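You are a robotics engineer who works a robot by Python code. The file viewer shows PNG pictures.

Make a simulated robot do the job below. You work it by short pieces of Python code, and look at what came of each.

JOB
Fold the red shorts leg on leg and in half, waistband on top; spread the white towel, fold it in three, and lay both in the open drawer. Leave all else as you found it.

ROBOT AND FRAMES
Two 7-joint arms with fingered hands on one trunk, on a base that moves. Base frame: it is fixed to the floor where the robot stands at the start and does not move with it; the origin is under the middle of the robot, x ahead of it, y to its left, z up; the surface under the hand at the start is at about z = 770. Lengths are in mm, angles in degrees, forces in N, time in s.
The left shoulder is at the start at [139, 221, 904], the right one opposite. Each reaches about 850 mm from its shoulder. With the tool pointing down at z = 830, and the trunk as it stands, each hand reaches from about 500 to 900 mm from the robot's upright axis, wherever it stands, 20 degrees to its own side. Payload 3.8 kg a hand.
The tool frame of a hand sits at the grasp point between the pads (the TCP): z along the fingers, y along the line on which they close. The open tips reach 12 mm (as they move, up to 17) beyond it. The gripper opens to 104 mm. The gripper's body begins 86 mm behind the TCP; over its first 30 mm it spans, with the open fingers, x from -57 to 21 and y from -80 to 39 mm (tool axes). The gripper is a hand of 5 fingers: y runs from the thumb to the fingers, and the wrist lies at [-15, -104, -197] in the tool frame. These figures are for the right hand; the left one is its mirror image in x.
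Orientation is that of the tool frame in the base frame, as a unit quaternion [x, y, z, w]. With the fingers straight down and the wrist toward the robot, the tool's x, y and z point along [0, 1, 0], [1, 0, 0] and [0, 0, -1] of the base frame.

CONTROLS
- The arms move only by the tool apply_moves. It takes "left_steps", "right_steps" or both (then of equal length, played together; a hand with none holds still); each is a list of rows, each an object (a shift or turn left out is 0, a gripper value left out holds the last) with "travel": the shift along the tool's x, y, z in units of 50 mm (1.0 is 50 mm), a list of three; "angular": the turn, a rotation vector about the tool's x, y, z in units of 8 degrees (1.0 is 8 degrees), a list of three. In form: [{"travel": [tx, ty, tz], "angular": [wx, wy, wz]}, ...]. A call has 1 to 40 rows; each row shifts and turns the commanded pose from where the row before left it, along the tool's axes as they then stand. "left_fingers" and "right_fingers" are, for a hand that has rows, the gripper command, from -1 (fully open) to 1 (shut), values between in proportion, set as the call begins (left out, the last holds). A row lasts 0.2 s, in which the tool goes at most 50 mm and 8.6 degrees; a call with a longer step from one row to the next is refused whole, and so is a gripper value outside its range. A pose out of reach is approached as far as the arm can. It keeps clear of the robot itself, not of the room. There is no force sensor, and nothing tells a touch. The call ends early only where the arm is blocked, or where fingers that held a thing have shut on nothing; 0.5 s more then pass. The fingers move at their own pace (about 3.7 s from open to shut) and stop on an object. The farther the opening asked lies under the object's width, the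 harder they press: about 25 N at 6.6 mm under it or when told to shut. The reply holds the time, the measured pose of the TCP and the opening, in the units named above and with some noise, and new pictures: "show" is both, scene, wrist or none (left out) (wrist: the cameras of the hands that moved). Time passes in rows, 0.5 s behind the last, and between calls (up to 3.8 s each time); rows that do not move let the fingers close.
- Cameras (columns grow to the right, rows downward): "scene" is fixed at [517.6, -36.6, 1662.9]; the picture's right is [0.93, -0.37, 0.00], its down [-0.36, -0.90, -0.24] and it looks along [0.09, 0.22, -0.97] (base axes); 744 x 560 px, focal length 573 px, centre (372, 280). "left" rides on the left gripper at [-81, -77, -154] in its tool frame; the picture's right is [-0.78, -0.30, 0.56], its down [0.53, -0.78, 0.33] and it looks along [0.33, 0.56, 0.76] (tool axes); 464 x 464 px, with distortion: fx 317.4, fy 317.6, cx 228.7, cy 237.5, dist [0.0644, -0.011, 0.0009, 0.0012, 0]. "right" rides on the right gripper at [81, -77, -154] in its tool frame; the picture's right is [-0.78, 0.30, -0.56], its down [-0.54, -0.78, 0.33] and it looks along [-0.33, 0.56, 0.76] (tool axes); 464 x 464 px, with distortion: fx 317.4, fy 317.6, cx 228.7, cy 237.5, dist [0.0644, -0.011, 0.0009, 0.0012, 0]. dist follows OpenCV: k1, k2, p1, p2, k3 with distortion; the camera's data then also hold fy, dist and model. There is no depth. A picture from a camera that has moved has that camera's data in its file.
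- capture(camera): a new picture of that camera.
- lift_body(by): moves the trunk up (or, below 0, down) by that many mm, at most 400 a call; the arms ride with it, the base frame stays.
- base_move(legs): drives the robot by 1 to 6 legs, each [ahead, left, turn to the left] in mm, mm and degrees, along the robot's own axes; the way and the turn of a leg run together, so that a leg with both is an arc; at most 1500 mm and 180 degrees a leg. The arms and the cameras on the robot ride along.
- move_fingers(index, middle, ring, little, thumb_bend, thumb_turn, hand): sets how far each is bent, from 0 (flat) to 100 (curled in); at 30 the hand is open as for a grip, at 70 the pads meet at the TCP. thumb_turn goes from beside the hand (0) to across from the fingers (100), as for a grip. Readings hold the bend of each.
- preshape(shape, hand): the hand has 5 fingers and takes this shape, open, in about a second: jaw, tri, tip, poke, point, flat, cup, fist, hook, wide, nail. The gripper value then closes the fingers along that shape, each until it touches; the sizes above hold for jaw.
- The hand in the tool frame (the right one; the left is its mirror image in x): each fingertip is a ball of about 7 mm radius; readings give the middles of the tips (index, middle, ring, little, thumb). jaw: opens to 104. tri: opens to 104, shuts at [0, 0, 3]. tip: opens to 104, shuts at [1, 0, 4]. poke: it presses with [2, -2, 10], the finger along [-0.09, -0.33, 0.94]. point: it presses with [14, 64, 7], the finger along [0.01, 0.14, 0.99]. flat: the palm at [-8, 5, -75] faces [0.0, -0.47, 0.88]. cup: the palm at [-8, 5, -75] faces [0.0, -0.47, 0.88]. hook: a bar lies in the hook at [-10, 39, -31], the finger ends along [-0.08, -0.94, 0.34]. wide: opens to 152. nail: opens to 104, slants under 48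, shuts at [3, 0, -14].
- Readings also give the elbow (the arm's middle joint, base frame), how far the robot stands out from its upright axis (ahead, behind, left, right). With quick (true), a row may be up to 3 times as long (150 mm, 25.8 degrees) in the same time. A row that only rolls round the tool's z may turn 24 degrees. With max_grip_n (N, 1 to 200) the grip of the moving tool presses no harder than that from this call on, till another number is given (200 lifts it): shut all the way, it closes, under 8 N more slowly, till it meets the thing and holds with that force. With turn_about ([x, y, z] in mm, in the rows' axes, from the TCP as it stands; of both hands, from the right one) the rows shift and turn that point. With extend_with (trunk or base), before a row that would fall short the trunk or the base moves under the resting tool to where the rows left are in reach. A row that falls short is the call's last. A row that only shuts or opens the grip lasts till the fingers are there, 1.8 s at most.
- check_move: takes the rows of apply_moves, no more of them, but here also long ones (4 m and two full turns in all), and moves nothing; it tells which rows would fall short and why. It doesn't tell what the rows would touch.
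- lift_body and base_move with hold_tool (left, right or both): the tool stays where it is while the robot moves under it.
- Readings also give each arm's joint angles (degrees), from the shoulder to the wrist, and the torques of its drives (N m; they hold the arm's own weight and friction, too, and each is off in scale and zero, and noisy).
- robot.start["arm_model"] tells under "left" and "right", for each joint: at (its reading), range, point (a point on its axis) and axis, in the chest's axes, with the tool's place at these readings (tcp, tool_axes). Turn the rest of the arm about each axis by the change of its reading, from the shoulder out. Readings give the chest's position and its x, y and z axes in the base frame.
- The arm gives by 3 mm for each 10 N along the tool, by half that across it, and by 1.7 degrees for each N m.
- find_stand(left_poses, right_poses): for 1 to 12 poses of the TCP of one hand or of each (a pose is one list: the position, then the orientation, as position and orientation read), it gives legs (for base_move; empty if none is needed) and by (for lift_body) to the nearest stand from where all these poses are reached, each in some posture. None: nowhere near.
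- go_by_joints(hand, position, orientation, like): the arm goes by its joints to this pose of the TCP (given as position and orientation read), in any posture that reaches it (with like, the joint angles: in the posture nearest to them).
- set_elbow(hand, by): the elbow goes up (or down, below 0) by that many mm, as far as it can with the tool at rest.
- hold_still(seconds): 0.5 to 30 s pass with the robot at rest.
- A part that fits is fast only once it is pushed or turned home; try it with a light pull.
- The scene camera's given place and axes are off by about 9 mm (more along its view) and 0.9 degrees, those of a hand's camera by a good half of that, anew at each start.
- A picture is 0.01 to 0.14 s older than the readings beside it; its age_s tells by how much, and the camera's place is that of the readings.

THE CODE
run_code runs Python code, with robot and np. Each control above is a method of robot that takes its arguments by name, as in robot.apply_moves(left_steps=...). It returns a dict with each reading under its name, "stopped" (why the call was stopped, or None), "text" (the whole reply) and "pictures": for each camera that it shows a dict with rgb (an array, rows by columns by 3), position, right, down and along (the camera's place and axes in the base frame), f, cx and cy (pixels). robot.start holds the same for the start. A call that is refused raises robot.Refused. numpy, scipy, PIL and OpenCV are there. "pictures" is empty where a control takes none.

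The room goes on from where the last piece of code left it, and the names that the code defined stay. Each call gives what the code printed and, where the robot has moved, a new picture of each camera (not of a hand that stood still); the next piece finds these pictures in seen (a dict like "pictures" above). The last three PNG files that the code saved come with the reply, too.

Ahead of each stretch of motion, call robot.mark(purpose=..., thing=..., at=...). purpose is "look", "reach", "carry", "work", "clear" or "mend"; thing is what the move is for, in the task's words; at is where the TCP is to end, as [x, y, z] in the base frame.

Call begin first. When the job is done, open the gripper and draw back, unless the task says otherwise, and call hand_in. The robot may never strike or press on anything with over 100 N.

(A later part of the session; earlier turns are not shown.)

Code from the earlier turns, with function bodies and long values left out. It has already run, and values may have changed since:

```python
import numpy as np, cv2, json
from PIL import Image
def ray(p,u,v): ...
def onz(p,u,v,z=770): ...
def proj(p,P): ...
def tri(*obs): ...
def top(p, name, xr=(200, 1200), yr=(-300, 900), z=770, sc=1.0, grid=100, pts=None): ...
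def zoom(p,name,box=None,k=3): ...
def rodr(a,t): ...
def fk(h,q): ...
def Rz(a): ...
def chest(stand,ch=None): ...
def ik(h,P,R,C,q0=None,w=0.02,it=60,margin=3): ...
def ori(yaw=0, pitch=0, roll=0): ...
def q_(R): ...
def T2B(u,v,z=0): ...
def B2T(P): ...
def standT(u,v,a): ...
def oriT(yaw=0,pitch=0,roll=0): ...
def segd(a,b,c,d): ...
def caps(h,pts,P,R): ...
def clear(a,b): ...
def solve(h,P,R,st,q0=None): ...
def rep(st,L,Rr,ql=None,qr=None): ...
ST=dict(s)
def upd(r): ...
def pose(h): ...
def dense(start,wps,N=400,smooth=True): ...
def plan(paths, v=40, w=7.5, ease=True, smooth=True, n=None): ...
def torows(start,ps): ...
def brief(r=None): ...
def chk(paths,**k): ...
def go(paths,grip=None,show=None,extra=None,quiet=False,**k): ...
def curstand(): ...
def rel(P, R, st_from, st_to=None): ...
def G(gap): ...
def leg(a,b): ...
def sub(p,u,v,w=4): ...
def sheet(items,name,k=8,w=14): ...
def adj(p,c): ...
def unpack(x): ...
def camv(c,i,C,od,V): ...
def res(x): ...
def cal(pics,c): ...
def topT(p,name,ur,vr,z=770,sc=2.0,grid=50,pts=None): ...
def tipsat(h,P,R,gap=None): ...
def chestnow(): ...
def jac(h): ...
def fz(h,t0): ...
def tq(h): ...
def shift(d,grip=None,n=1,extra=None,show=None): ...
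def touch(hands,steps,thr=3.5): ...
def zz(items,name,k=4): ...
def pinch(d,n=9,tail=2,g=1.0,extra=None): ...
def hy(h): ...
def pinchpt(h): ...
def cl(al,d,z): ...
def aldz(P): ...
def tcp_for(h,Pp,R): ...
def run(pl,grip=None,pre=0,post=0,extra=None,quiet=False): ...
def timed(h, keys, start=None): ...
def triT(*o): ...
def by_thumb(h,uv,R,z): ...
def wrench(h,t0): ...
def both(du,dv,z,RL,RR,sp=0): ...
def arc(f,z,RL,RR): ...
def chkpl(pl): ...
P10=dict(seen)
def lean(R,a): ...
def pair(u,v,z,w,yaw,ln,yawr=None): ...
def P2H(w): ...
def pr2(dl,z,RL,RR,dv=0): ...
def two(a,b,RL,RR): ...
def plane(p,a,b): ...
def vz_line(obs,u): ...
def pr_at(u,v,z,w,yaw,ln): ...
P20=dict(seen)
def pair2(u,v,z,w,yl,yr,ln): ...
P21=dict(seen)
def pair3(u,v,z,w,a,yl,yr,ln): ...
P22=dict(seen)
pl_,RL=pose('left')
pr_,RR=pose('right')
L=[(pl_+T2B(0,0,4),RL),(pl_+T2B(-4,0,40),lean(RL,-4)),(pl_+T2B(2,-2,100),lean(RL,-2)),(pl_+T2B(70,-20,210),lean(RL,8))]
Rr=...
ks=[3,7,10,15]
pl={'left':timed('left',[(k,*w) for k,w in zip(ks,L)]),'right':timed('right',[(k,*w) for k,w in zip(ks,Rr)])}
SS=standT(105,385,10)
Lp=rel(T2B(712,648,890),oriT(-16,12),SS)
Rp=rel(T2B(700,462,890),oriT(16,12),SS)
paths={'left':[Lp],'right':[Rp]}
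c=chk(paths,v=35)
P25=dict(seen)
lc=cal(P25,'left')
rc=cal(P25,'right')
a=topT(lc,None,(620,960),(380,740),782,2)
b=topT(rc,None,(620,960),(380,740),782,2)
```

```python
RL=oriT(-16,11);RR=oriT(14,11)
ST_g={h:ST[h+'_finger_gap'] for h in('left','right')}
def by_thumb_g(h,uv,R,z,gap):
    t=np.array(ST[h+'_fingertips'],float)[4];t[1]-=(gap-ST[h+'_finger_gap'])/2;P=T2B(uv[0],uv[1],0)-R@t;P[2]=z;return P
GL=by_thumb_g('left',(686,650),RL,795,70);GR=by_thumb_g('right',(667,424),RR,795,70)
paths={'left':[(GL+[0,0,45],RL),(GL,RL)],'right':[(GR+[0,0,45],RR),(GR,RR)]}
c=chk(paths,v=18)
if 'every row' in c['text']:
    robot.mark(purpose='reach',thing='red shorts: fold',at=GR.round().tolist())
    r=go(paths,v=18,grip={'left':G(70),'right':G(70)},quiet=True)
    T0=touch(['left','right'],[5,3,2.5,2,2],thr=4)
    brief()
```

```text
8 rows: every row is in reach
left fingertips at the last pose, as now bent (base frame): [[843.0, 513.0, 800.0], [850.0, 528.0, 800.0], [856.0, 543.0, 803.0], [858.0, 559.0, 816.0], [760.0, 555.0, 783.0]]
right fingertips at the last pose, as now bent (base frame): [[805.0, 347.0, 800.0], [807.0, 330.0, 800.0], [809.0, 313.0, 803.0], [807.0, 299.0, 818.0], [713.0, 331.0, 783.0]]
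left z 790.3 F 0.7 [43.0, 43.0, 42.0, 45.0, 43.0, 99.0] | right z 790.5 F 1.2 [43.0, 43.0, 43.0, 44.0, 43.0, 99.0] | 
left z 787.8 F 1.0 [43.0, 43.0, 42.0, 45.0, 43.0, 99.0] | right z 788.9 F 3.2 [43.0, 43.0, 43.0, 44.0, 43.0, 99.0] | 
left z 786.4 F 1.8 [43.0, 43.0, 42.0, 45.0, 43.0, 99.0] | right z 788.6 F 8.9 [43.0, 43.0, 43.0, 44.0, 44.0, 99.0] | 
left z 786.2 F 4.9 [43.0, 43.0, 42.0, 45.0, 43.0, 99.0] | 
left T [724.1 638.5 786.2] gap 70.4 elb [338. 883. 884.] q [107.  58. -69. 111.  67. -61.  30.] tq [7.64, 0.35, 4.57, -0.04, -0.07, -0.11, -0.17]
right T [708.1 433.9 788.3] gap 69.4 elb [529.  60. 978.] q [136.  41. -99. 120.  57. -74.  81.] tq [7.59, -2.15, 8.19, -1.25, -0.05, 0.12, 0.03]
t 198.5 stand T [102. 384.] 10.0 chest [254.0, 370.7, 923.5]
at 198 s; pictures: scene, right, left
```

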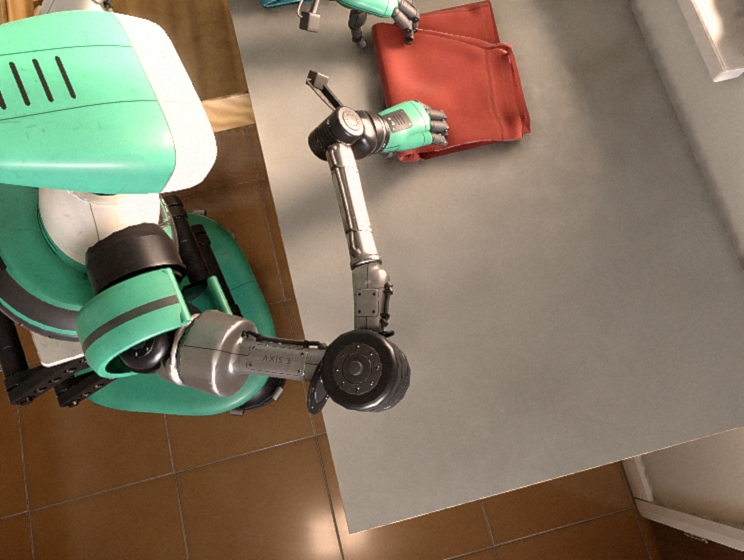

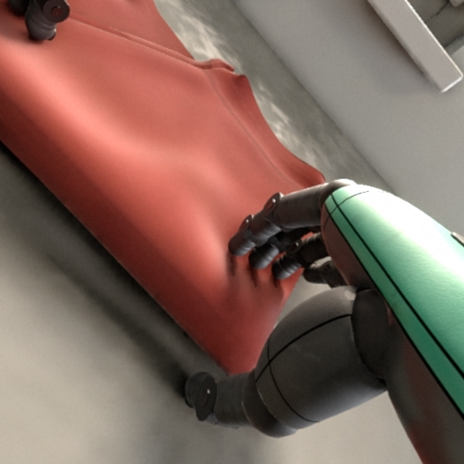

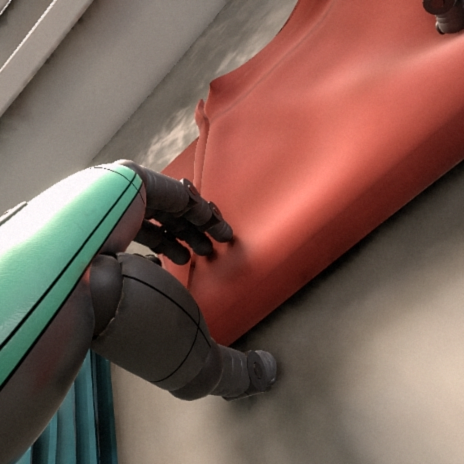

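```python
robot.mark(purpose='reach',thing='red shorts: fold',at=(pose('right')[0]+25*hy('right')).round().tolist())
r=pinch({'left':25*hy('left')+[0,0,0],'right':25*hy('right')+[0,0,1.5]},n=11,tail=4)
print(ST['left_fingertips'],ST['right_fingertips'])
for h in T0:print(h,fz(h,T0[h]),B2T(pinchpt(h)).round())
```

```text
left T [747.8 629.8 787.4] gap 5.4 elb [359. 872. 882.] q [108.  53. -69. 105.  66. -60.  28.] tq [7.55, 2.53, 4.34, -0.28, -0.44, -0.66, -0.21]
right T [732.7 440.9 791.2] gap 1.9 elb [534.  68. 975.] q [135.  39. -99. 114.  56. -72.  78.] tq [7.76, -0.15, 6.32, -1.17, 0.45, -0.79, -0.14]
t 201.9 stand T [102. 384.] 10.0 chest [253.9, 370.7, 923.6]
[[-7.4, 0.9, 4.7], [11.1, 1.8, 3.1], [26.9, -0.1, 1.1], [42.9, 41.4, -11.3], [-1.7, -19.4, 1.9]] [[7.2, 2.2, 3.9], [-9.6, 2.1, 4.1], [-28.3, 1.7, 1.3], [-42.0, 0.5, -12.5], [0.7, -18.9, 2.9]]
left 5.237967731091681 [740. 632. 783.]
right 8.121447591983841 [726. 439. 786.]
at 202 s; pictures: scene, right, left
```

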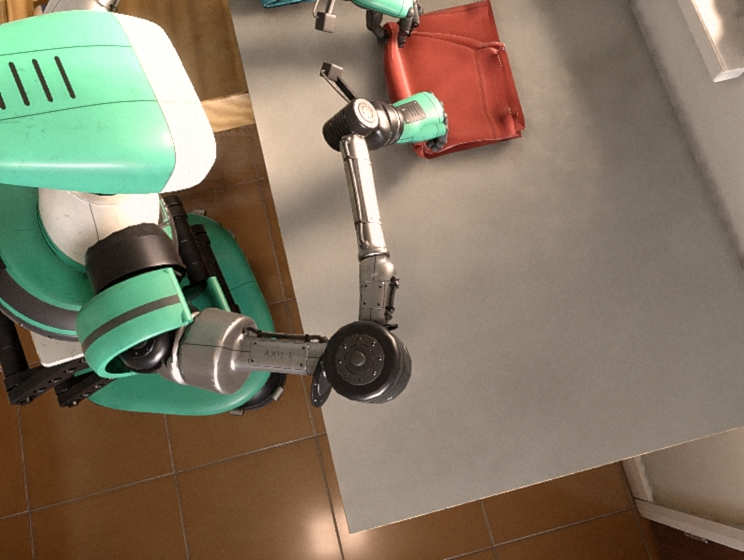

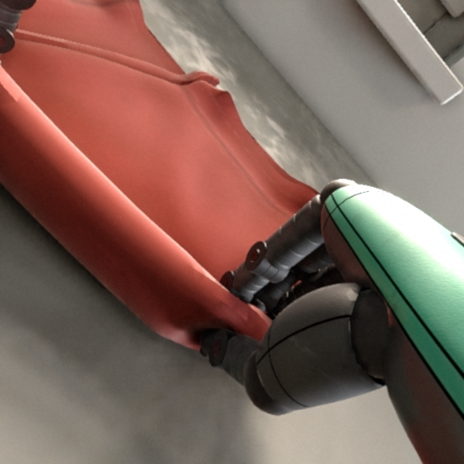

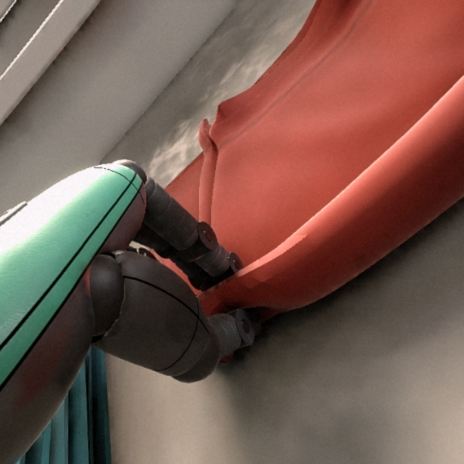

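```python
w=[two((744,633,830),(730,437,832),oriT(-15,8),oriT(13,8)),two((760,633,930),(745,436,930),oriT(-14,4),oriT(12,4)),two((745,634,1075),(730,437,1075),oriT(-14,4),oriT(12,4))]
paths=P2H(w);c=chk(paths,v=26)
if 'every row' in c['text']:
    robot.mark(purpose='carry',thing='red shorts',at=w[-1][1][0].round().tolist())
    r=go(paths,v=26)
    print(ST['left_fingertips'],ST['right_fingertips'])
```

```text
13 rows: every row is in reach
left fingertips at the last pose, as now bent (base frame): [[832.0, 520.0, 1070.0], [837.0, 535.0, 1070.0], [842.0, 552.0, 1073.0], [883.0, 553.0, 1089.0], [815.0, 532.0, 1071.0]]
right fingertips at the last pose, as now bent (base frame): [[794.0, 344.0, 1070.0], [794.0, 325.0, 1070.0], [795.0, 310.0, 1073.0], [796.0, 296.0, 1086.0], [773.0, 338.0, 1070.0]]
left T [ 755.7  632.6 1073.2] gap 0.0 elb [ 425.  764. 1036.] q [143.  25. -62.  57.  81. -94.  11.] tq [12.41, -0.44, 4.34, 0.48, -0.53, 0.47, -0.07]
right T [ 741.1  440.2 1074.2] gap 0.0 elb [ 503.  156. 1088.] q [157.  20. -84.  68.  88. -94.  46.] tq [12.66, 0.76, 8.42, -3.99, -0.64, 0.23, 0.06]
t 205.6 stand T [102. 384.] 10.0 chest [255.9, 371.0, 922.6]
[[-7.1, 2.6, 4.6], [11.7, -0.4, 3.8], [26.9, -0.1, 1.1], [42.9, 38.3, -12.3], [-1.9, -18.1, 2.8]] [[6.5, 1.8, 3.8], [-12.8, 1.1, 3.9], [-28.2, 2.2, 0.9], [-42.0, 0.5, -12.5], [0.7, -18.9, 2.9]]
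at 206 s; pictures: scene, right, left
```

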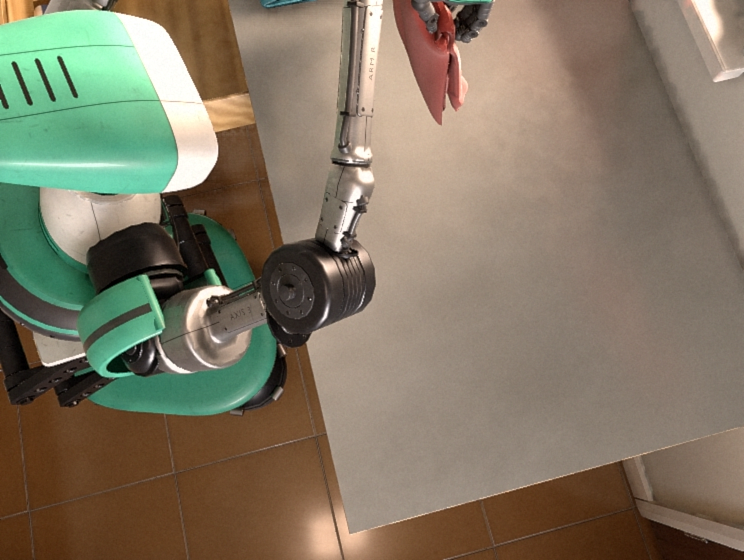

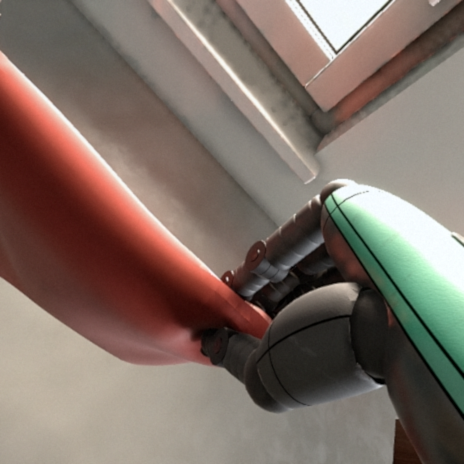

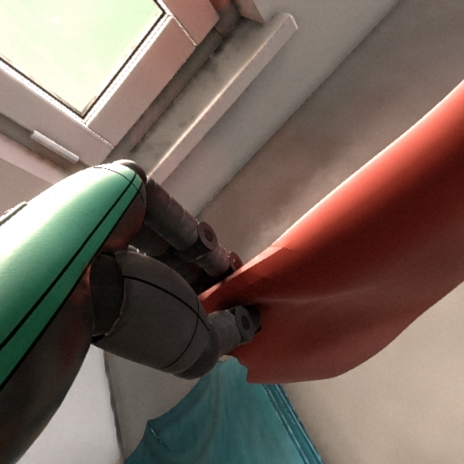

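```python
P26=dict(seen)
print('teal top',triT((cal(P22,'left'),149,64),(cal(P22,'right'),290,20)))
sc=cal(P26,'scene');print([B2T(onz(sc,441,124,z)).round().tolist() for z in(830,860,890)])
zoom(P26['scene'],'a.png',(370,0,520,140),5)
SD=standT(-100,322,40)
robot.mark(purpose='carry',thing='red shorts',at=rel(*pose('right'),curstand(),SD)[0].round().tolist())
```

```text
teal top (array([674.5, 899.8, 822.4]), array([4.9, 4.9]))
[[751.0, 464.0, 830.0], [743.0, 449.0, 860.0], [734.0, 433.0, 890.0]]
at 206 s; pictures: a.png
```

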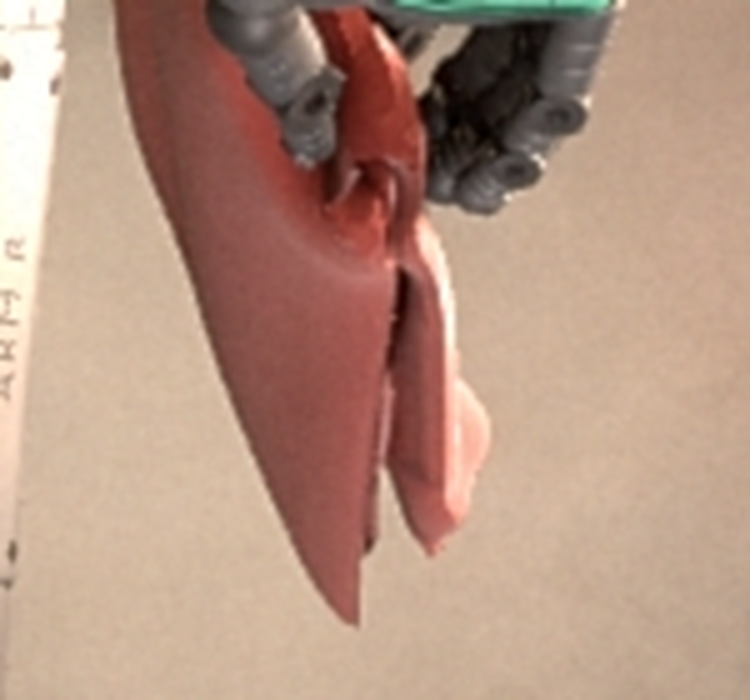

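```python
r=upd(robot.base_move(legs=[leg(curstand(),SD)]));brief(r)
```

```text
left T [ 348.4  865.1 1073.1] gap 0.0 elb [  -4.  816. 1035.] q [143.  25. -62.  57.  81. -94.  11.] tq [12.57, -0.38, 4.43, 0.16, -0.36, 0.6, -0.01]
right T [ 430.7  691.  1073.7] gap 0.0 elb [ 364.  325. 1087.] q [157.  20. -84.  68.  88. -94.  46.] tq [12.01, 0.34, 8.56, -3.86, -0.56, 0.24, 0.04]
t 211.3 stand T [-95. 327.] 39.2 chest [35.3, 390.6, 922.9]
at 212 s; pictures: scene, right, left
```

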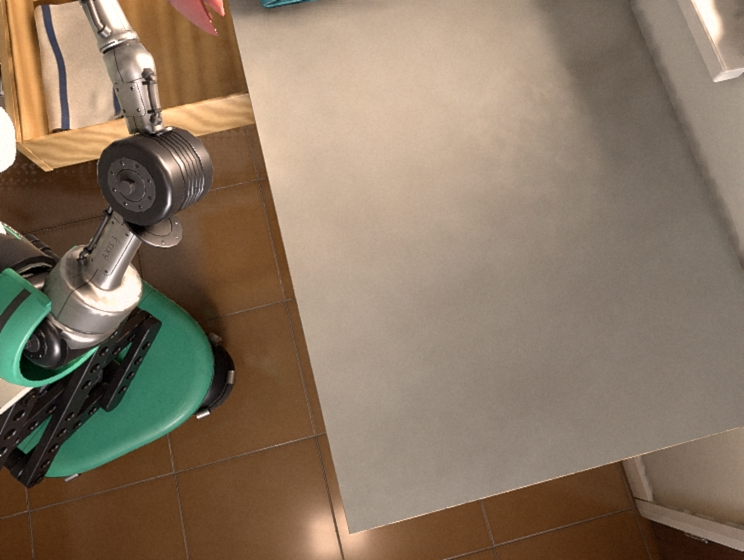

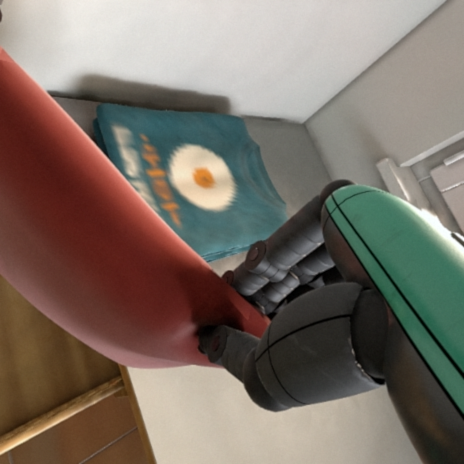

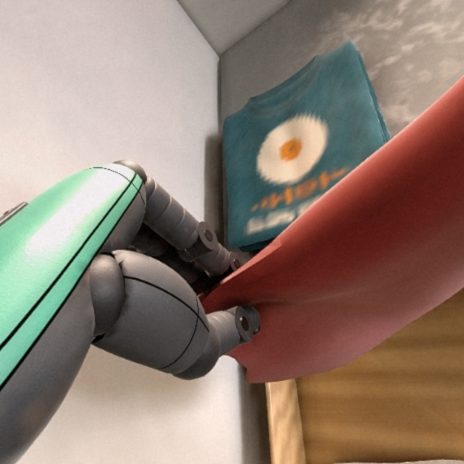

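```python
P27={c:robot.capture(camera=c)['pictures'][c] for c in('scene','left','right')}
lc=cal(P27,'left');rc=cal(P27,'right');sc=cal(P27,'scene')
brief()
print('right wall top',[B2T(onz(rc,*p,732)).round() for p in((2,440),(121,380))])
print('table edge',[B2T(onz(rc,*p,769)).round() for p in((127,370),(155,461))])
print('left wall top',[B2T(onz(lc,*p,732)).round() for p in((266,386),(271,462))],'bottom',[B2T(onz(lc,*p,632)).round() for p in((296,381),(305,462))])
print('towel far edge',B2T(onz(lc,400,461,645)).round(),'teal',triT((lc,291,149),(rc,203,178)))
print(B2T(pinchpt('left')).round(),B2T(pinchpt('right')).round())
topT(sc,'a.png',(-20,520),(600,1100),645,1.6)
```

```text
left T [ 348.4  865.1 1073.1] gap 0.0 elb [  -4.  816. 1035.] q [143.  25. -62.  57.  81. -94.  11.] tq [12.57, -0.38, 4.43, 0.16, -0.36, 0.6, -0.01]
right T [ 430.7  691.  1073.7] gap 0.0 elb [ 364.  325. 1087.] q [157.  20. -84.  68.  88. -94.  46.] tq [12.01, 0.34, 8.56, -3.86, -0.56, 0.24, 0.04]
t 211.3 stand T [-95. 327.] 39.2 chest [35.3, 390.6, 922.9]
right wall top [array([339., 652., 732.]), array([472., 646., 732.])]
table edge [array([472., 657., 769.]), array([468., 545., 769.])]
left wall top [array([ 329., 1038.,  732.]), array([ 234., 1043.,  732.])] bottom [array([ 341., 1031.,  632.]), array([ 225., 1037.,  632.])]
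towel far edge [232. 891. 645.] teal (array([697.1, 900.7, 807.6]), array([3., 3.]))
[ 340.  863. 1069.] [ 424.  685. 1070.]
at 217 s; pictures: a.png
```

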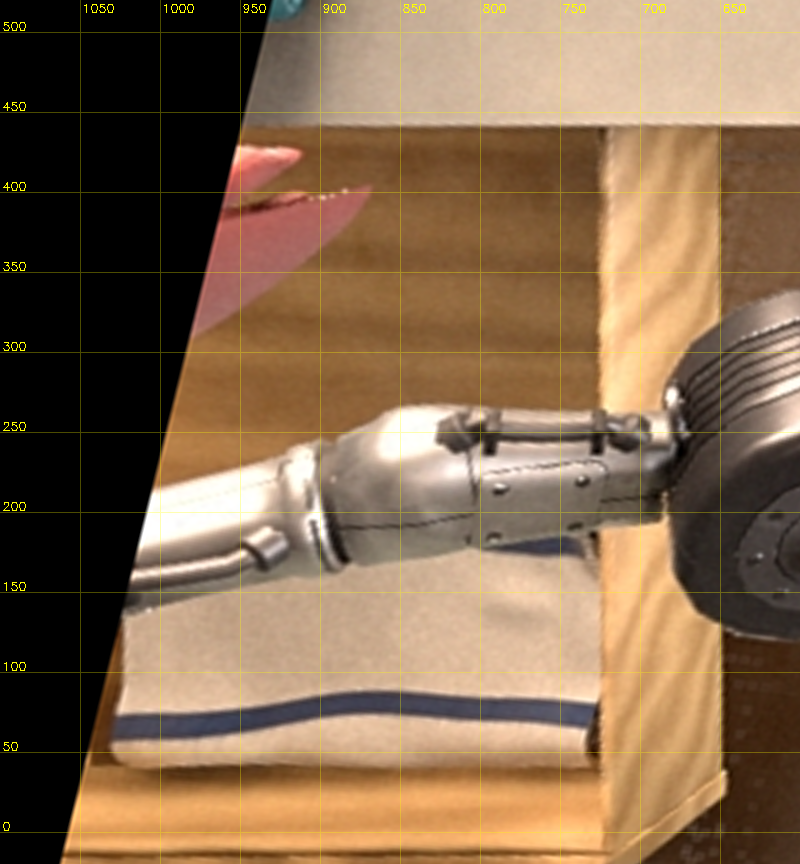

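```python
w=[pair3(400,815,1030,195,10,-10,17,8),pair3(420,841,960,192,-2.3,-10,18,12),pair3(424,841,885,191,-2.3,-10,18,14)]
paths=P2H(w);c=chk(paths,v=24,w=6)
if 'every row' in c['text']:
    robot.mark(purpose='carry',thing='red shorts',at=w[-1][1][0].round().tolist())
    r=go(paths,v=24,w=6)
    topT(cal({'scene':robot.capture(camera='scene')['pictures']['scene']},'scene'),'a.png',(150,520),(600,1000),690,2)
```

```text
12 rows: every row is in reach
left fingertips at the last pose, as now bent (base frame): [[554.0, 861.0, 887.0], [559.0, 880.0, 888.0], [563.0, 894.0, 891.0], [600.0, 897.0, 914.0], [537.0, 873.0, 885.0]]
right fingertips at the last pose, as now bent (base frame): [[524.0, 690.0, 887.0], [525.0, 671.0, 888.0], [527.0, 657.0, 892.0], [526.0, 643.0, 906.0], [505.0, 685.0, 884.0]]
left T [434.7 934.3 890.6] gap 0.0 elb [ 21. 835. 927.] q [119.  24. -55.  47.  91. -71. -33.] tq [14.47, -0.68, 4.98, 2.62, 0.71, 0.71, -0.03]
right T [427.8 747.5 890.4] gap 0.0 elb [ 362.  386. 1048.] q [ 148.   10. -101.   82.   70.  -94.   89.] tq [12.47, 2.01, 9.67, -4.88, -0.73, -0.31, 0.02]
t 219.4 stand T [-95. 327.] 39.2 chest [35.5, 390.3, 922.3]
at 220 s; pictures: scene, right, left, a.png
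```

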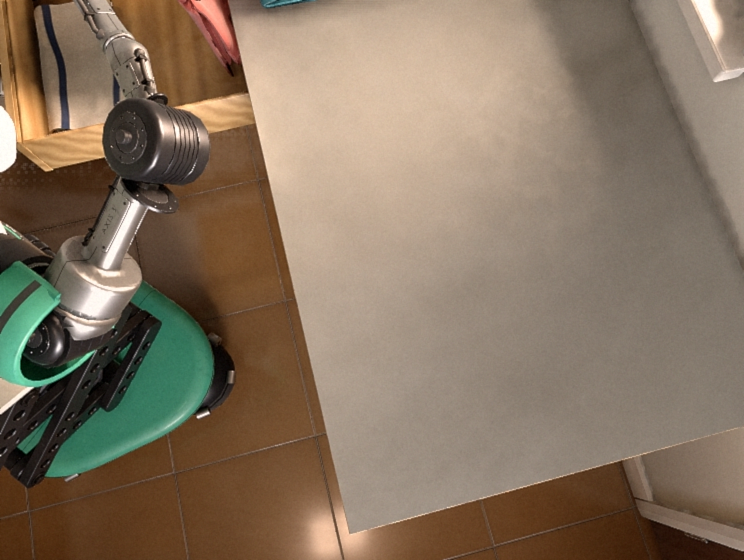

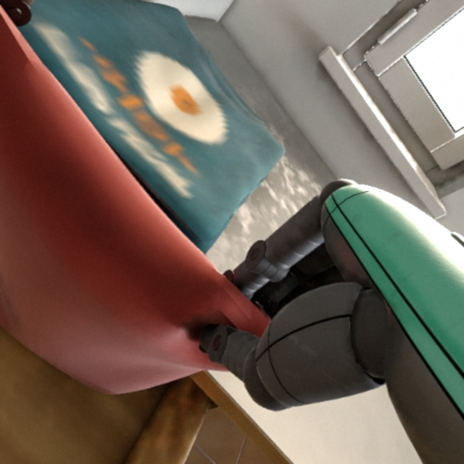

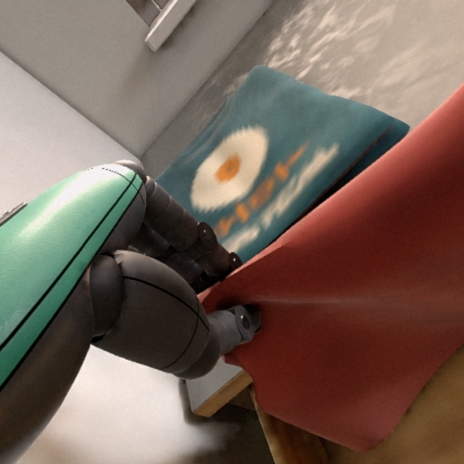

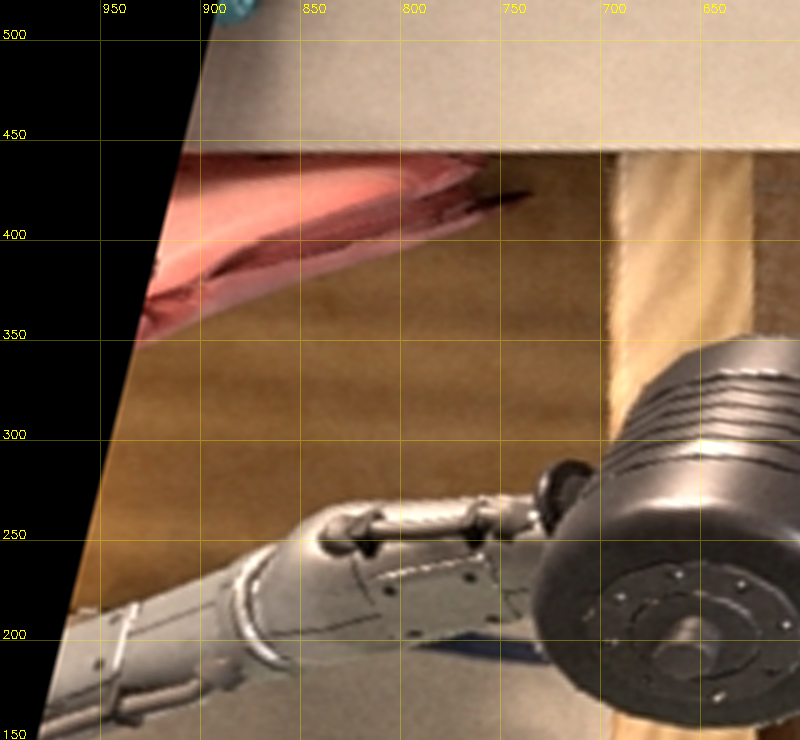

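```python
w=[pair3(424,841,848,191,-2.3,-10,18,15),pair3(404,842,812,191,-2.3,-10,18,16),pair3(366,843,760,191,-2.3,-10,18,18),pair3(332,844,702,191,-2.3,-10,18,18),pair3(314,845,668,191,-2.3,-10,18,16)]
paths=P2H(w);c=chk(paths,v=18,w=6)
if 'every row' in c['text']:
    robot.mark(purpose='carry',thing='red shorts',at=w[-1][1][0].round().tolist())
    r=go(paths,v=18,w=6)
```

```text
16 rows: every row is in reach
left fingertips at the last pose, as now bent (base frame): [[446.0, 880.0, 670.0], [451.0, 899.0, 670.0], [455.0, 913.0, 674.0], [491.0, 916.0, 697.0], [430.0, 891.0, 667.0]]
right fingertips at the last pose, as now bent (base frame): [[416.0, 710.0, 670.0], [417.0, 691.0, 670.0], [418.0, 677.0, 675.0], [416.0, 663.0, 689.0], [397.0, 703.0, 666.0]]
left T [324.1 938.2 674.8] gap 0.0 elb [-133.  862.  808.] q [ 83.  52. -52.  84.  95. -50. -37.] tq [10.11, 3.8, 6.29, 1.98, 0.38, 0.56, -0.06]
right T [316.1 752.7 675. ] gap 0.0 elb [352. 454. 931.] q [ 124.   -1. -107.   92.   52. -101.  116.] tq [10.65, 1.0, 9.04, -1.73, -0.39, -0.56, 0.05]
t 224.9 stand T [-95. 327.] 39.2 chest [34.9, 390.1, 922.8]
at 225 s; pictures: scene, right, left
```

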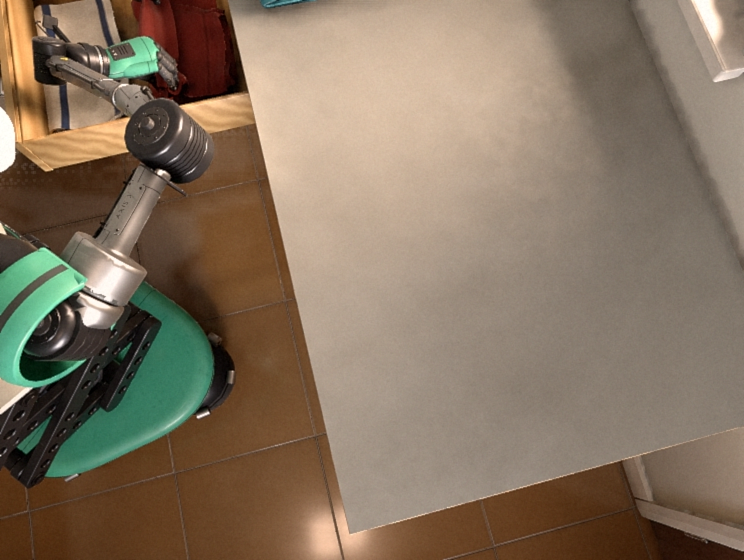

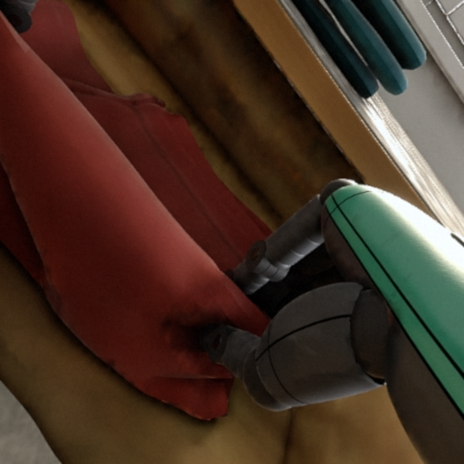

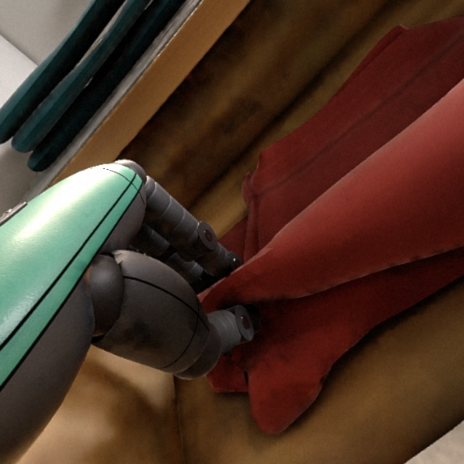

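```python
P28=dict(seen);lc=cal(P28,'left');rc=cal(P28,'right');sc=cal(P28,'scene')
def bright(p,g=0.6):
    q=dict(p);q['rgb']=(255*(p['rgb']/255.)**g).astype(np.uint8);return q
a=topT(bright(lc),None,(200,580),(640,1050),642,1.8);b=topT(bright(rc),None,(200,580),(640,1050),642,1.8)
Image.fromarray(np.hstack([a,b])).save('plan.png')
Image.fromarray(np.hstack([bright(P28['left'])['rgb'],bright(P28['right'])['rgb']])).resize((1700,850),Image.LANCZOS).save('b.png')
zoom(bright(P28['scene']),'a.png',(100,0,270,130),6)
print('waist corner',triT((lc,248,175),(rc,162,101)))
```

```text
waist corner (array([442.7, 884.8, 658.9]), array([3.6, 3.6]))
at 225 s; pictures: plan.png, b.png, a.png
```

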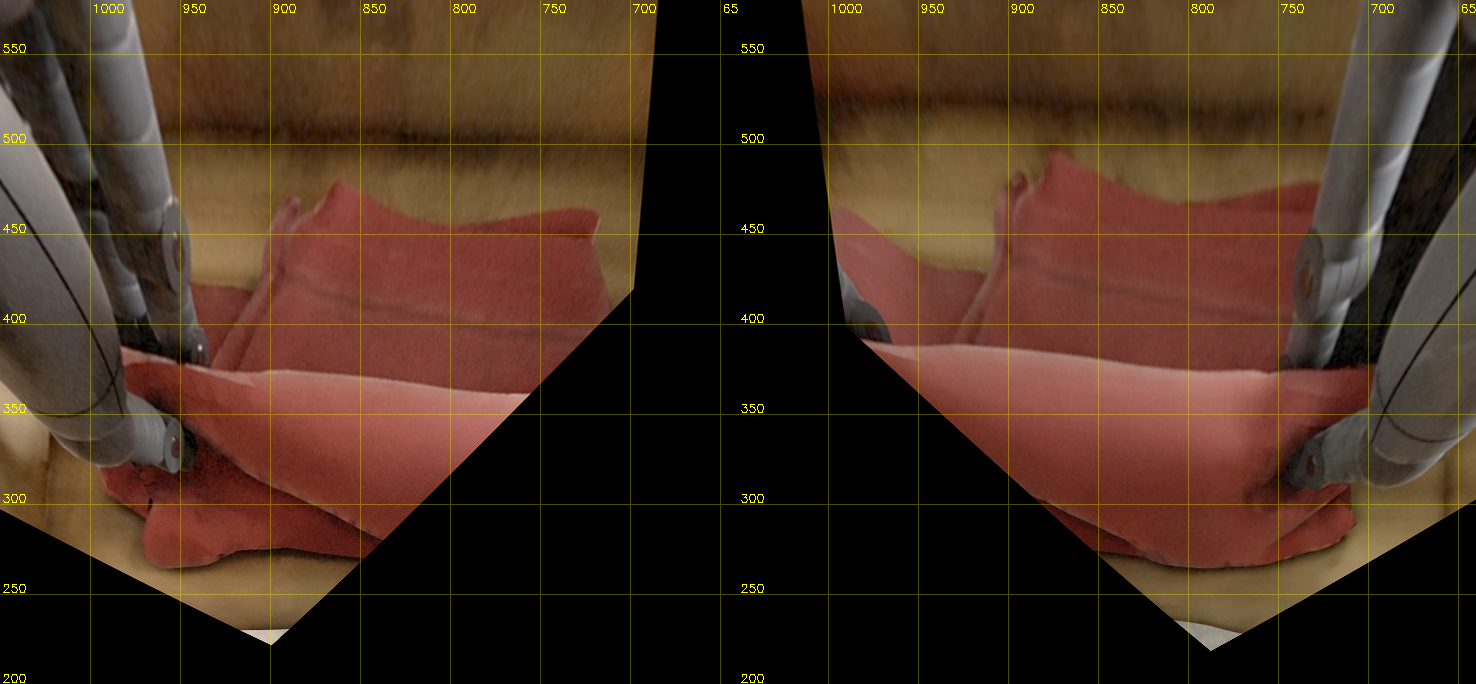

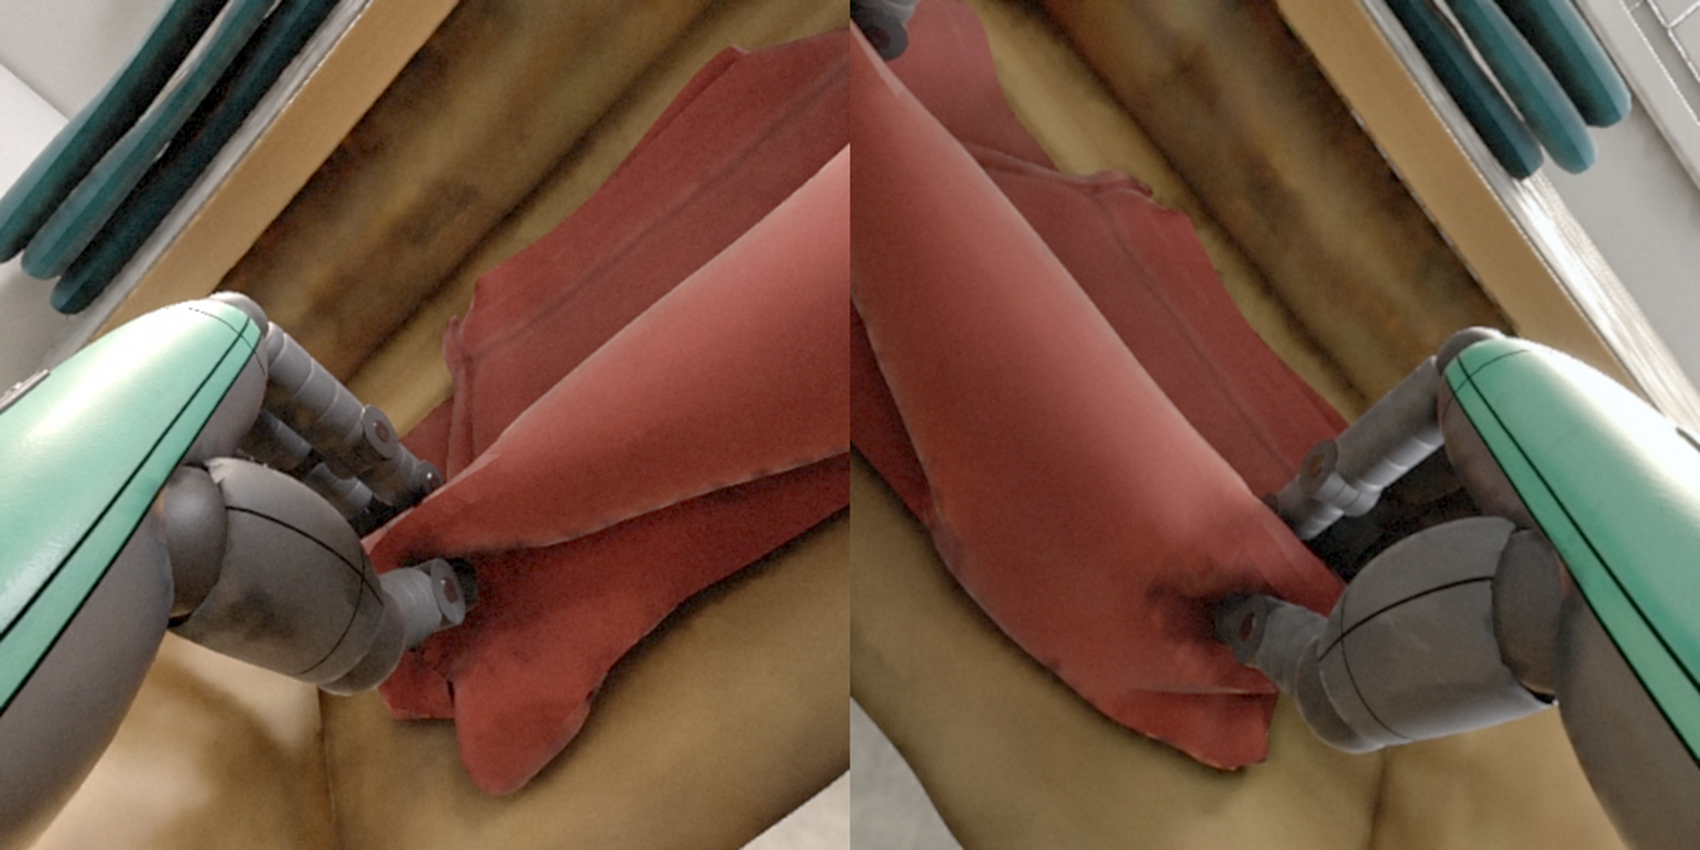

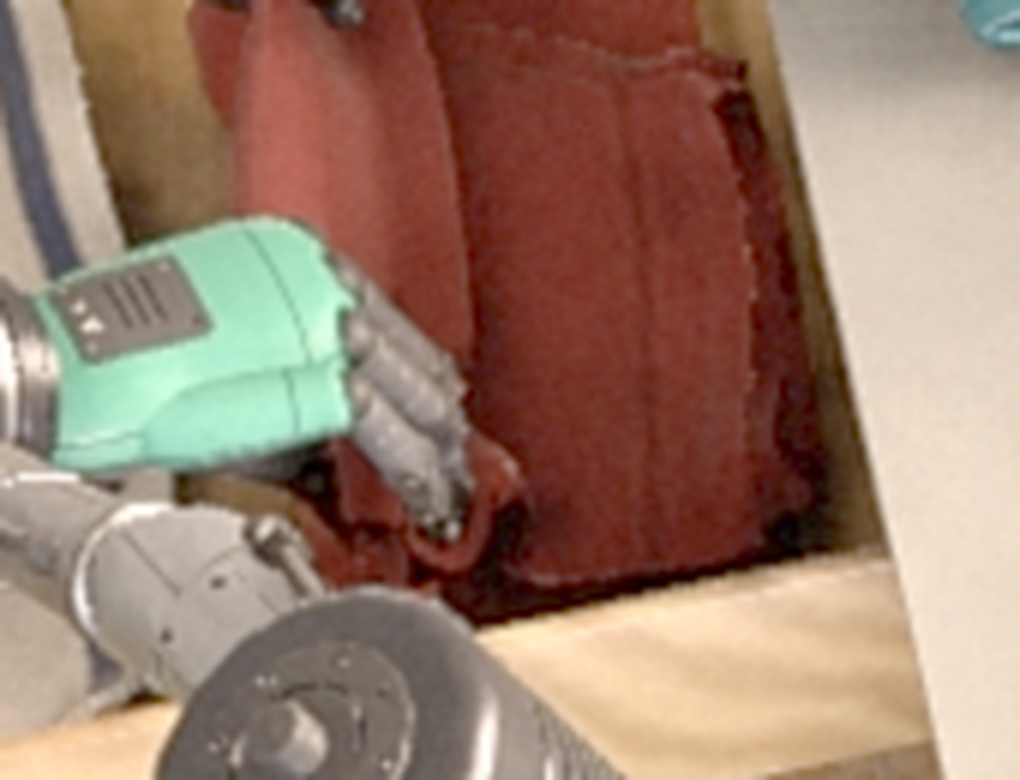

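```python
def q3(u,z,ln): return pair3(u,841+(430-u)*0.035,z,191,-2.3,-10,18,ln)
w=[q3(335,735,18),q3(395,825,20),q3(432,872,22),q3(446,862,24),q3(443,834,24),q3(426,802,25),q3(418,772,26),q3(388,728,25),q3(358,698,22)]
paths=P2H(w);c=chk(paths,v=20,w=6)
if 'every row' in c['text']:
    robot.mark(purpose='mend',thing='red shorts',at=w[-1][1][0].round().tolist())
    r=go(paths,v=20,w=6)
```

```text
24 rows: every row is in reach
left fingertips at the last pose, as now bent (base frame): [[490.0, 873.0, 699.0], [495.0, 891.0, 700.0], [498.0, 906.0, 703.0], [532.0, 909.0, 730.0], [474.0, 883.0, 694.0]]
right fingertips at the last pose, as now bent (base frame): [[459.0, 703.0, 700.0], [460.0, 684.0, 700.0], [460.0, 669.0, 706.0], [457.0, 656.0, 720.0], [441.0, 696.0, 694.0]]
left T [368.9 937.7 702.5] gap 0.0 elb [-100.  858.  802.] q [ 85.  46. -49.  79.  95. -48. -40.] tq [12.23, 2.76, 6.5, 2.76, 0.55, 0.64, 0.1]
right T [359.2 751.6 703.7] gap 0.0 elb [362. 443. 943.] q [ 127.    1. -107.   92.   48. -102.  111.] tq [11.99, 0.42, 9.56, -1.8, -0.57, -0.66, 0.08]
t 230.1 stand T [-95. 327.] 39.2 chest [35.1, 390.2, 923.1]
at 230 s; pictures: scene, right, left
```

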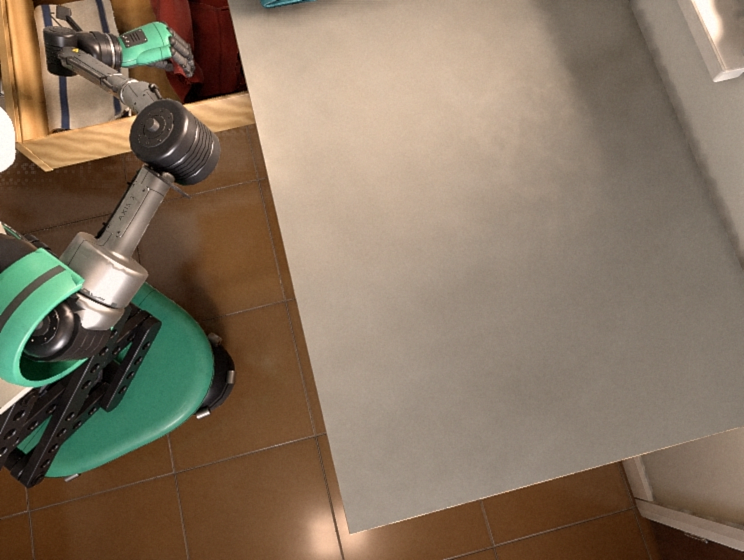

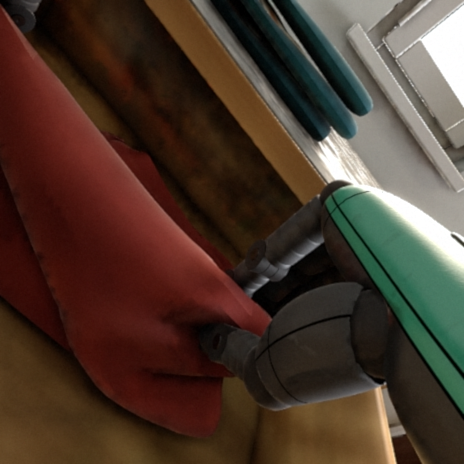

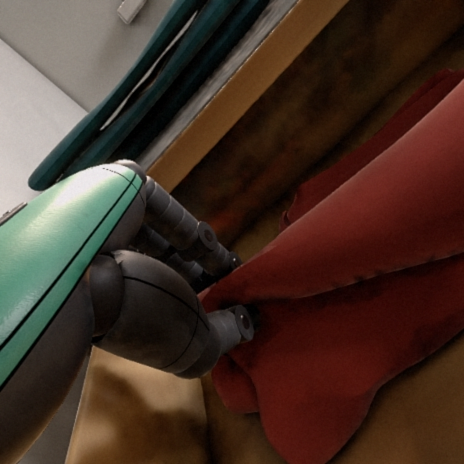

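```python
P29=dict(seen);lc=cal(P29,'left');rc=cal(P29,'right');sc=cal(P29,'scene')
a=topT(bright(lc),None,(220,600),(640,1050),642,1.8);b=topT(bright(rc),None,(220,600),(640,1050),642,1.8)
Image.fromarray(np.hstack([a,b])).save('plan.png')
Image.fromarray(np.hstack([bright(P29['left'],.5)['rgb'],bright(P29['right'],.5)['rgb']])).resize((1700,850),Image.LANCZOS).save('b.png')
zoom(bright(P29['scene']),'a.png',(100,0,270,130),6)
```

```text
at 230 s; pictures: plan.png, b.png, a.png
```

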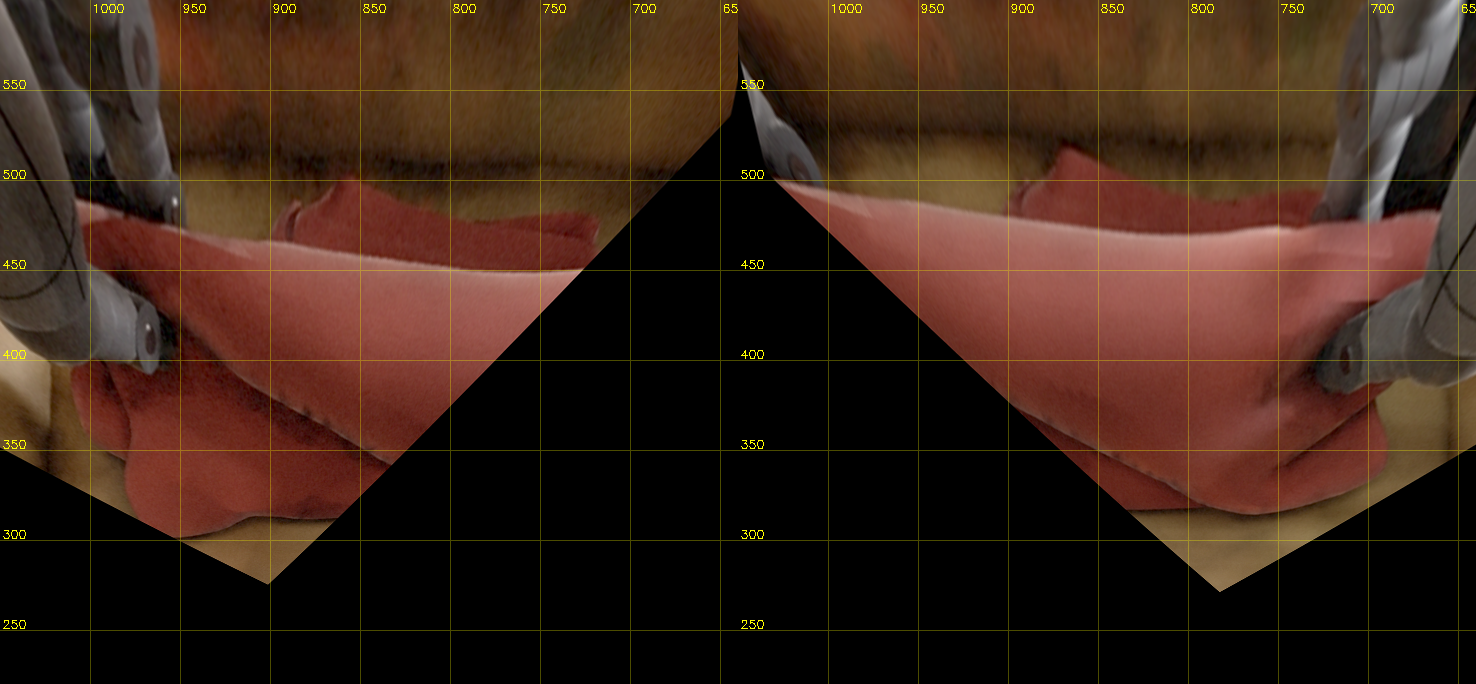

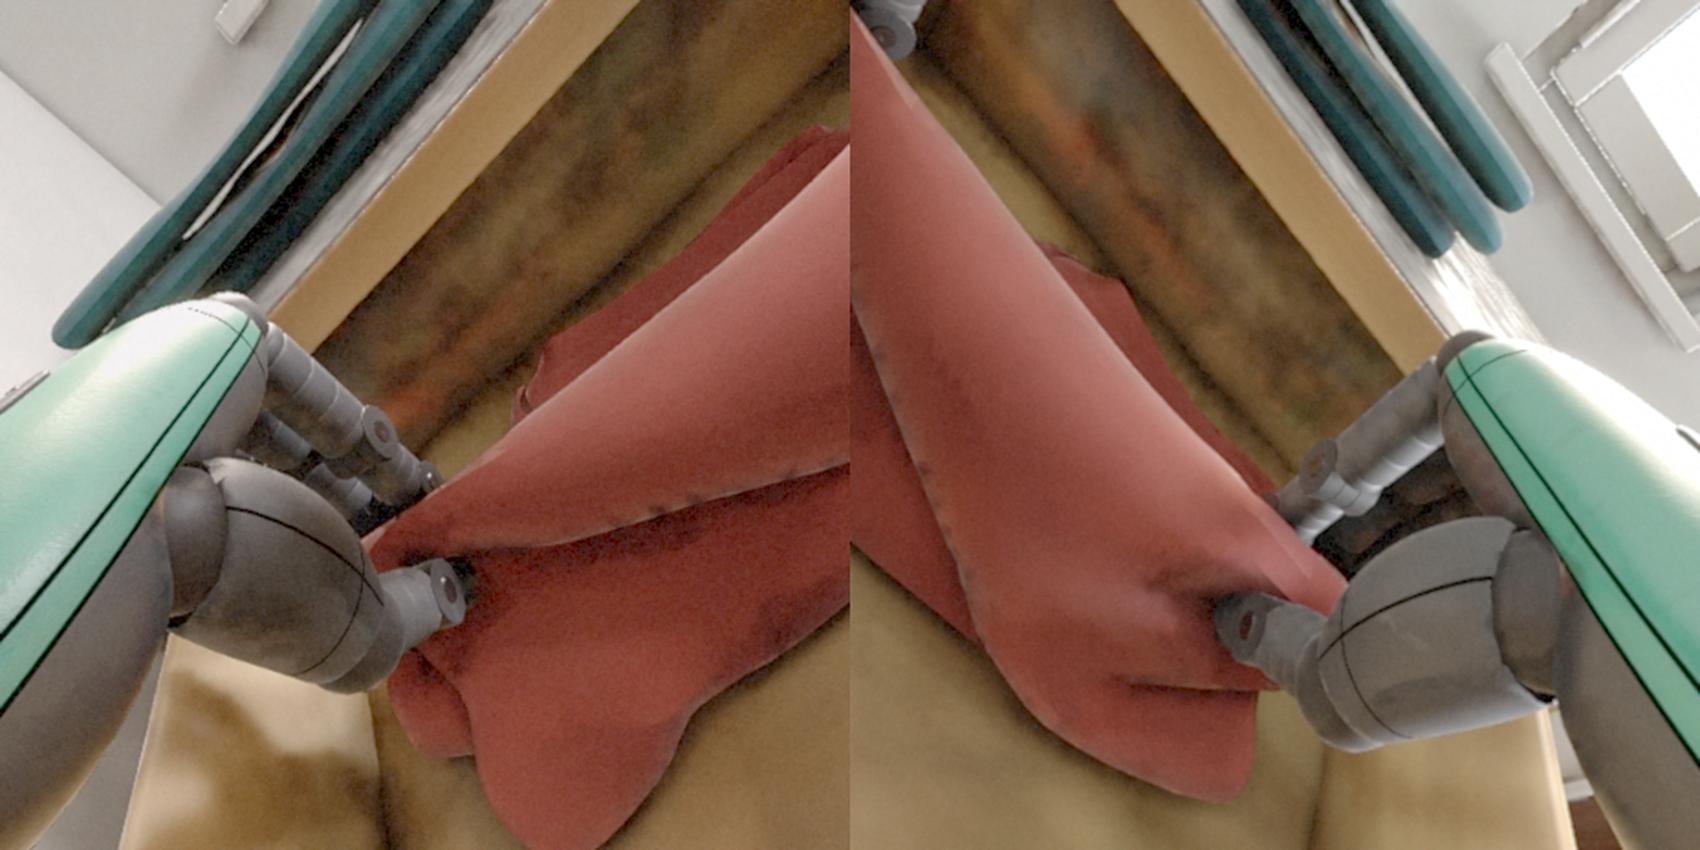

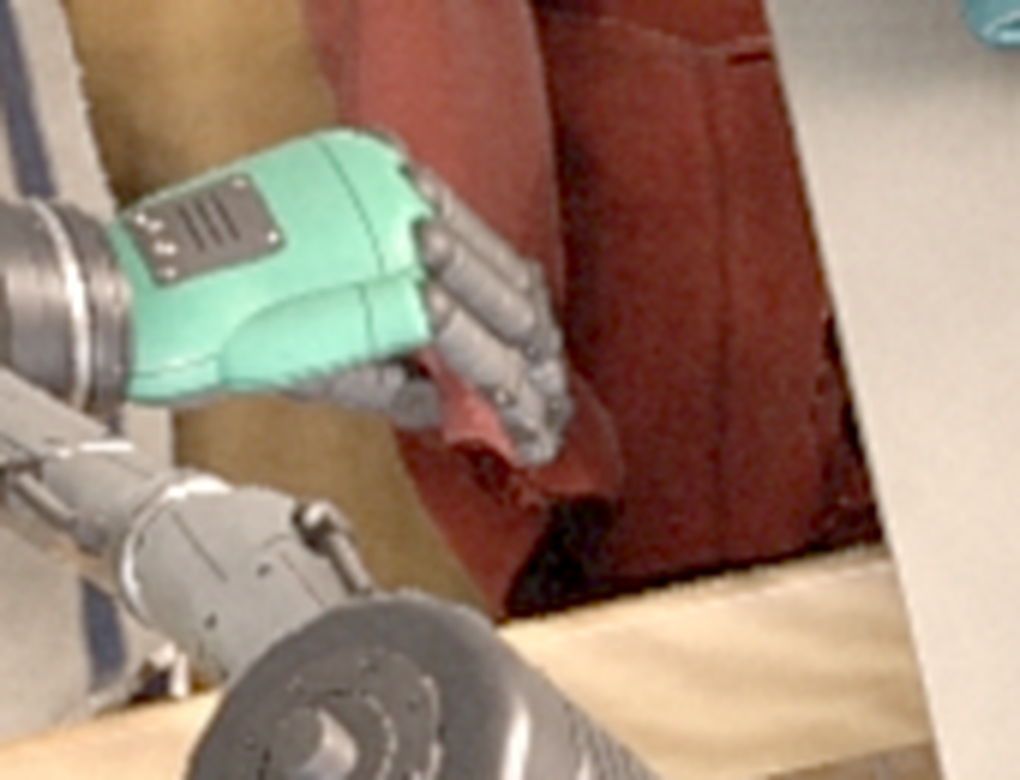

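```python
w=[q3(318,690,16),q3(288,676,10),q3(276,667,6)]
paths=P2H(w);c=chk(paths,v=16,w=6)
if 'every row' in c['text']:
    robot.mark(purpose='carry',thing='red shorts',at=w[-1][1][0].round().tolist())
    r=go(paths,v=16,w=6,show='both')
    Q=r['pictures'];lc=cal(Q,'left');rc=cal(Q,'right')
    a=topT(bright(lc),None,(170,560),(640,1050),642,1.8);b=topT(bright(rc),None,(170,560),(640,1050),642,1.8)
    Image.fromarray(np.hstack([a,b])).save('plan.png')
    zoom(bright(Q['scene']),'a.png',(80,0,270,130),5.5)
```

```text
8 rows: every row is in reach
left fingertips at the last pose, as now bent (base frame): [[408.0, 886.0, 667.0], [414.0, 905.0, 667.0], [418.0, 919.0, 670.0], [457.0, 921.0, 687.0], [392.0, 897.0, 667.0]]
right fingertips at the last pose, as now bent (base frame): [[378.0, 715.0, 667.0], [379.0, 696.0, 667.0], [381.0, 681.0, 671.0], [381.0, 668.0, 684.0], [359.0, 710.0, 666.0]]
left T [286.3 940.5 670.8] gap 0.0 elb [-140.  866.  822.] q [ 86.  54. -54.  86.  92. -60. -32.] tq [11.09, 3.63, 6.82, 2.38, 0.39, 0.42, 0.05]
right T [278.7 752.5 671. ] gap 0.0 elb [356. 451. 916.] q [ 120.   -0. -100.   93.   55. -101.  116.] tq [11.54, -0.05, 10.72, 0.07, -0.41, -0.41, 0.16]
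t 235.8 stand T [-95. 327.] 39.2 chest [35.1, 390.2, 923.3]
at 236 s; pictures: scene, right, left, plan.png, a.png
```

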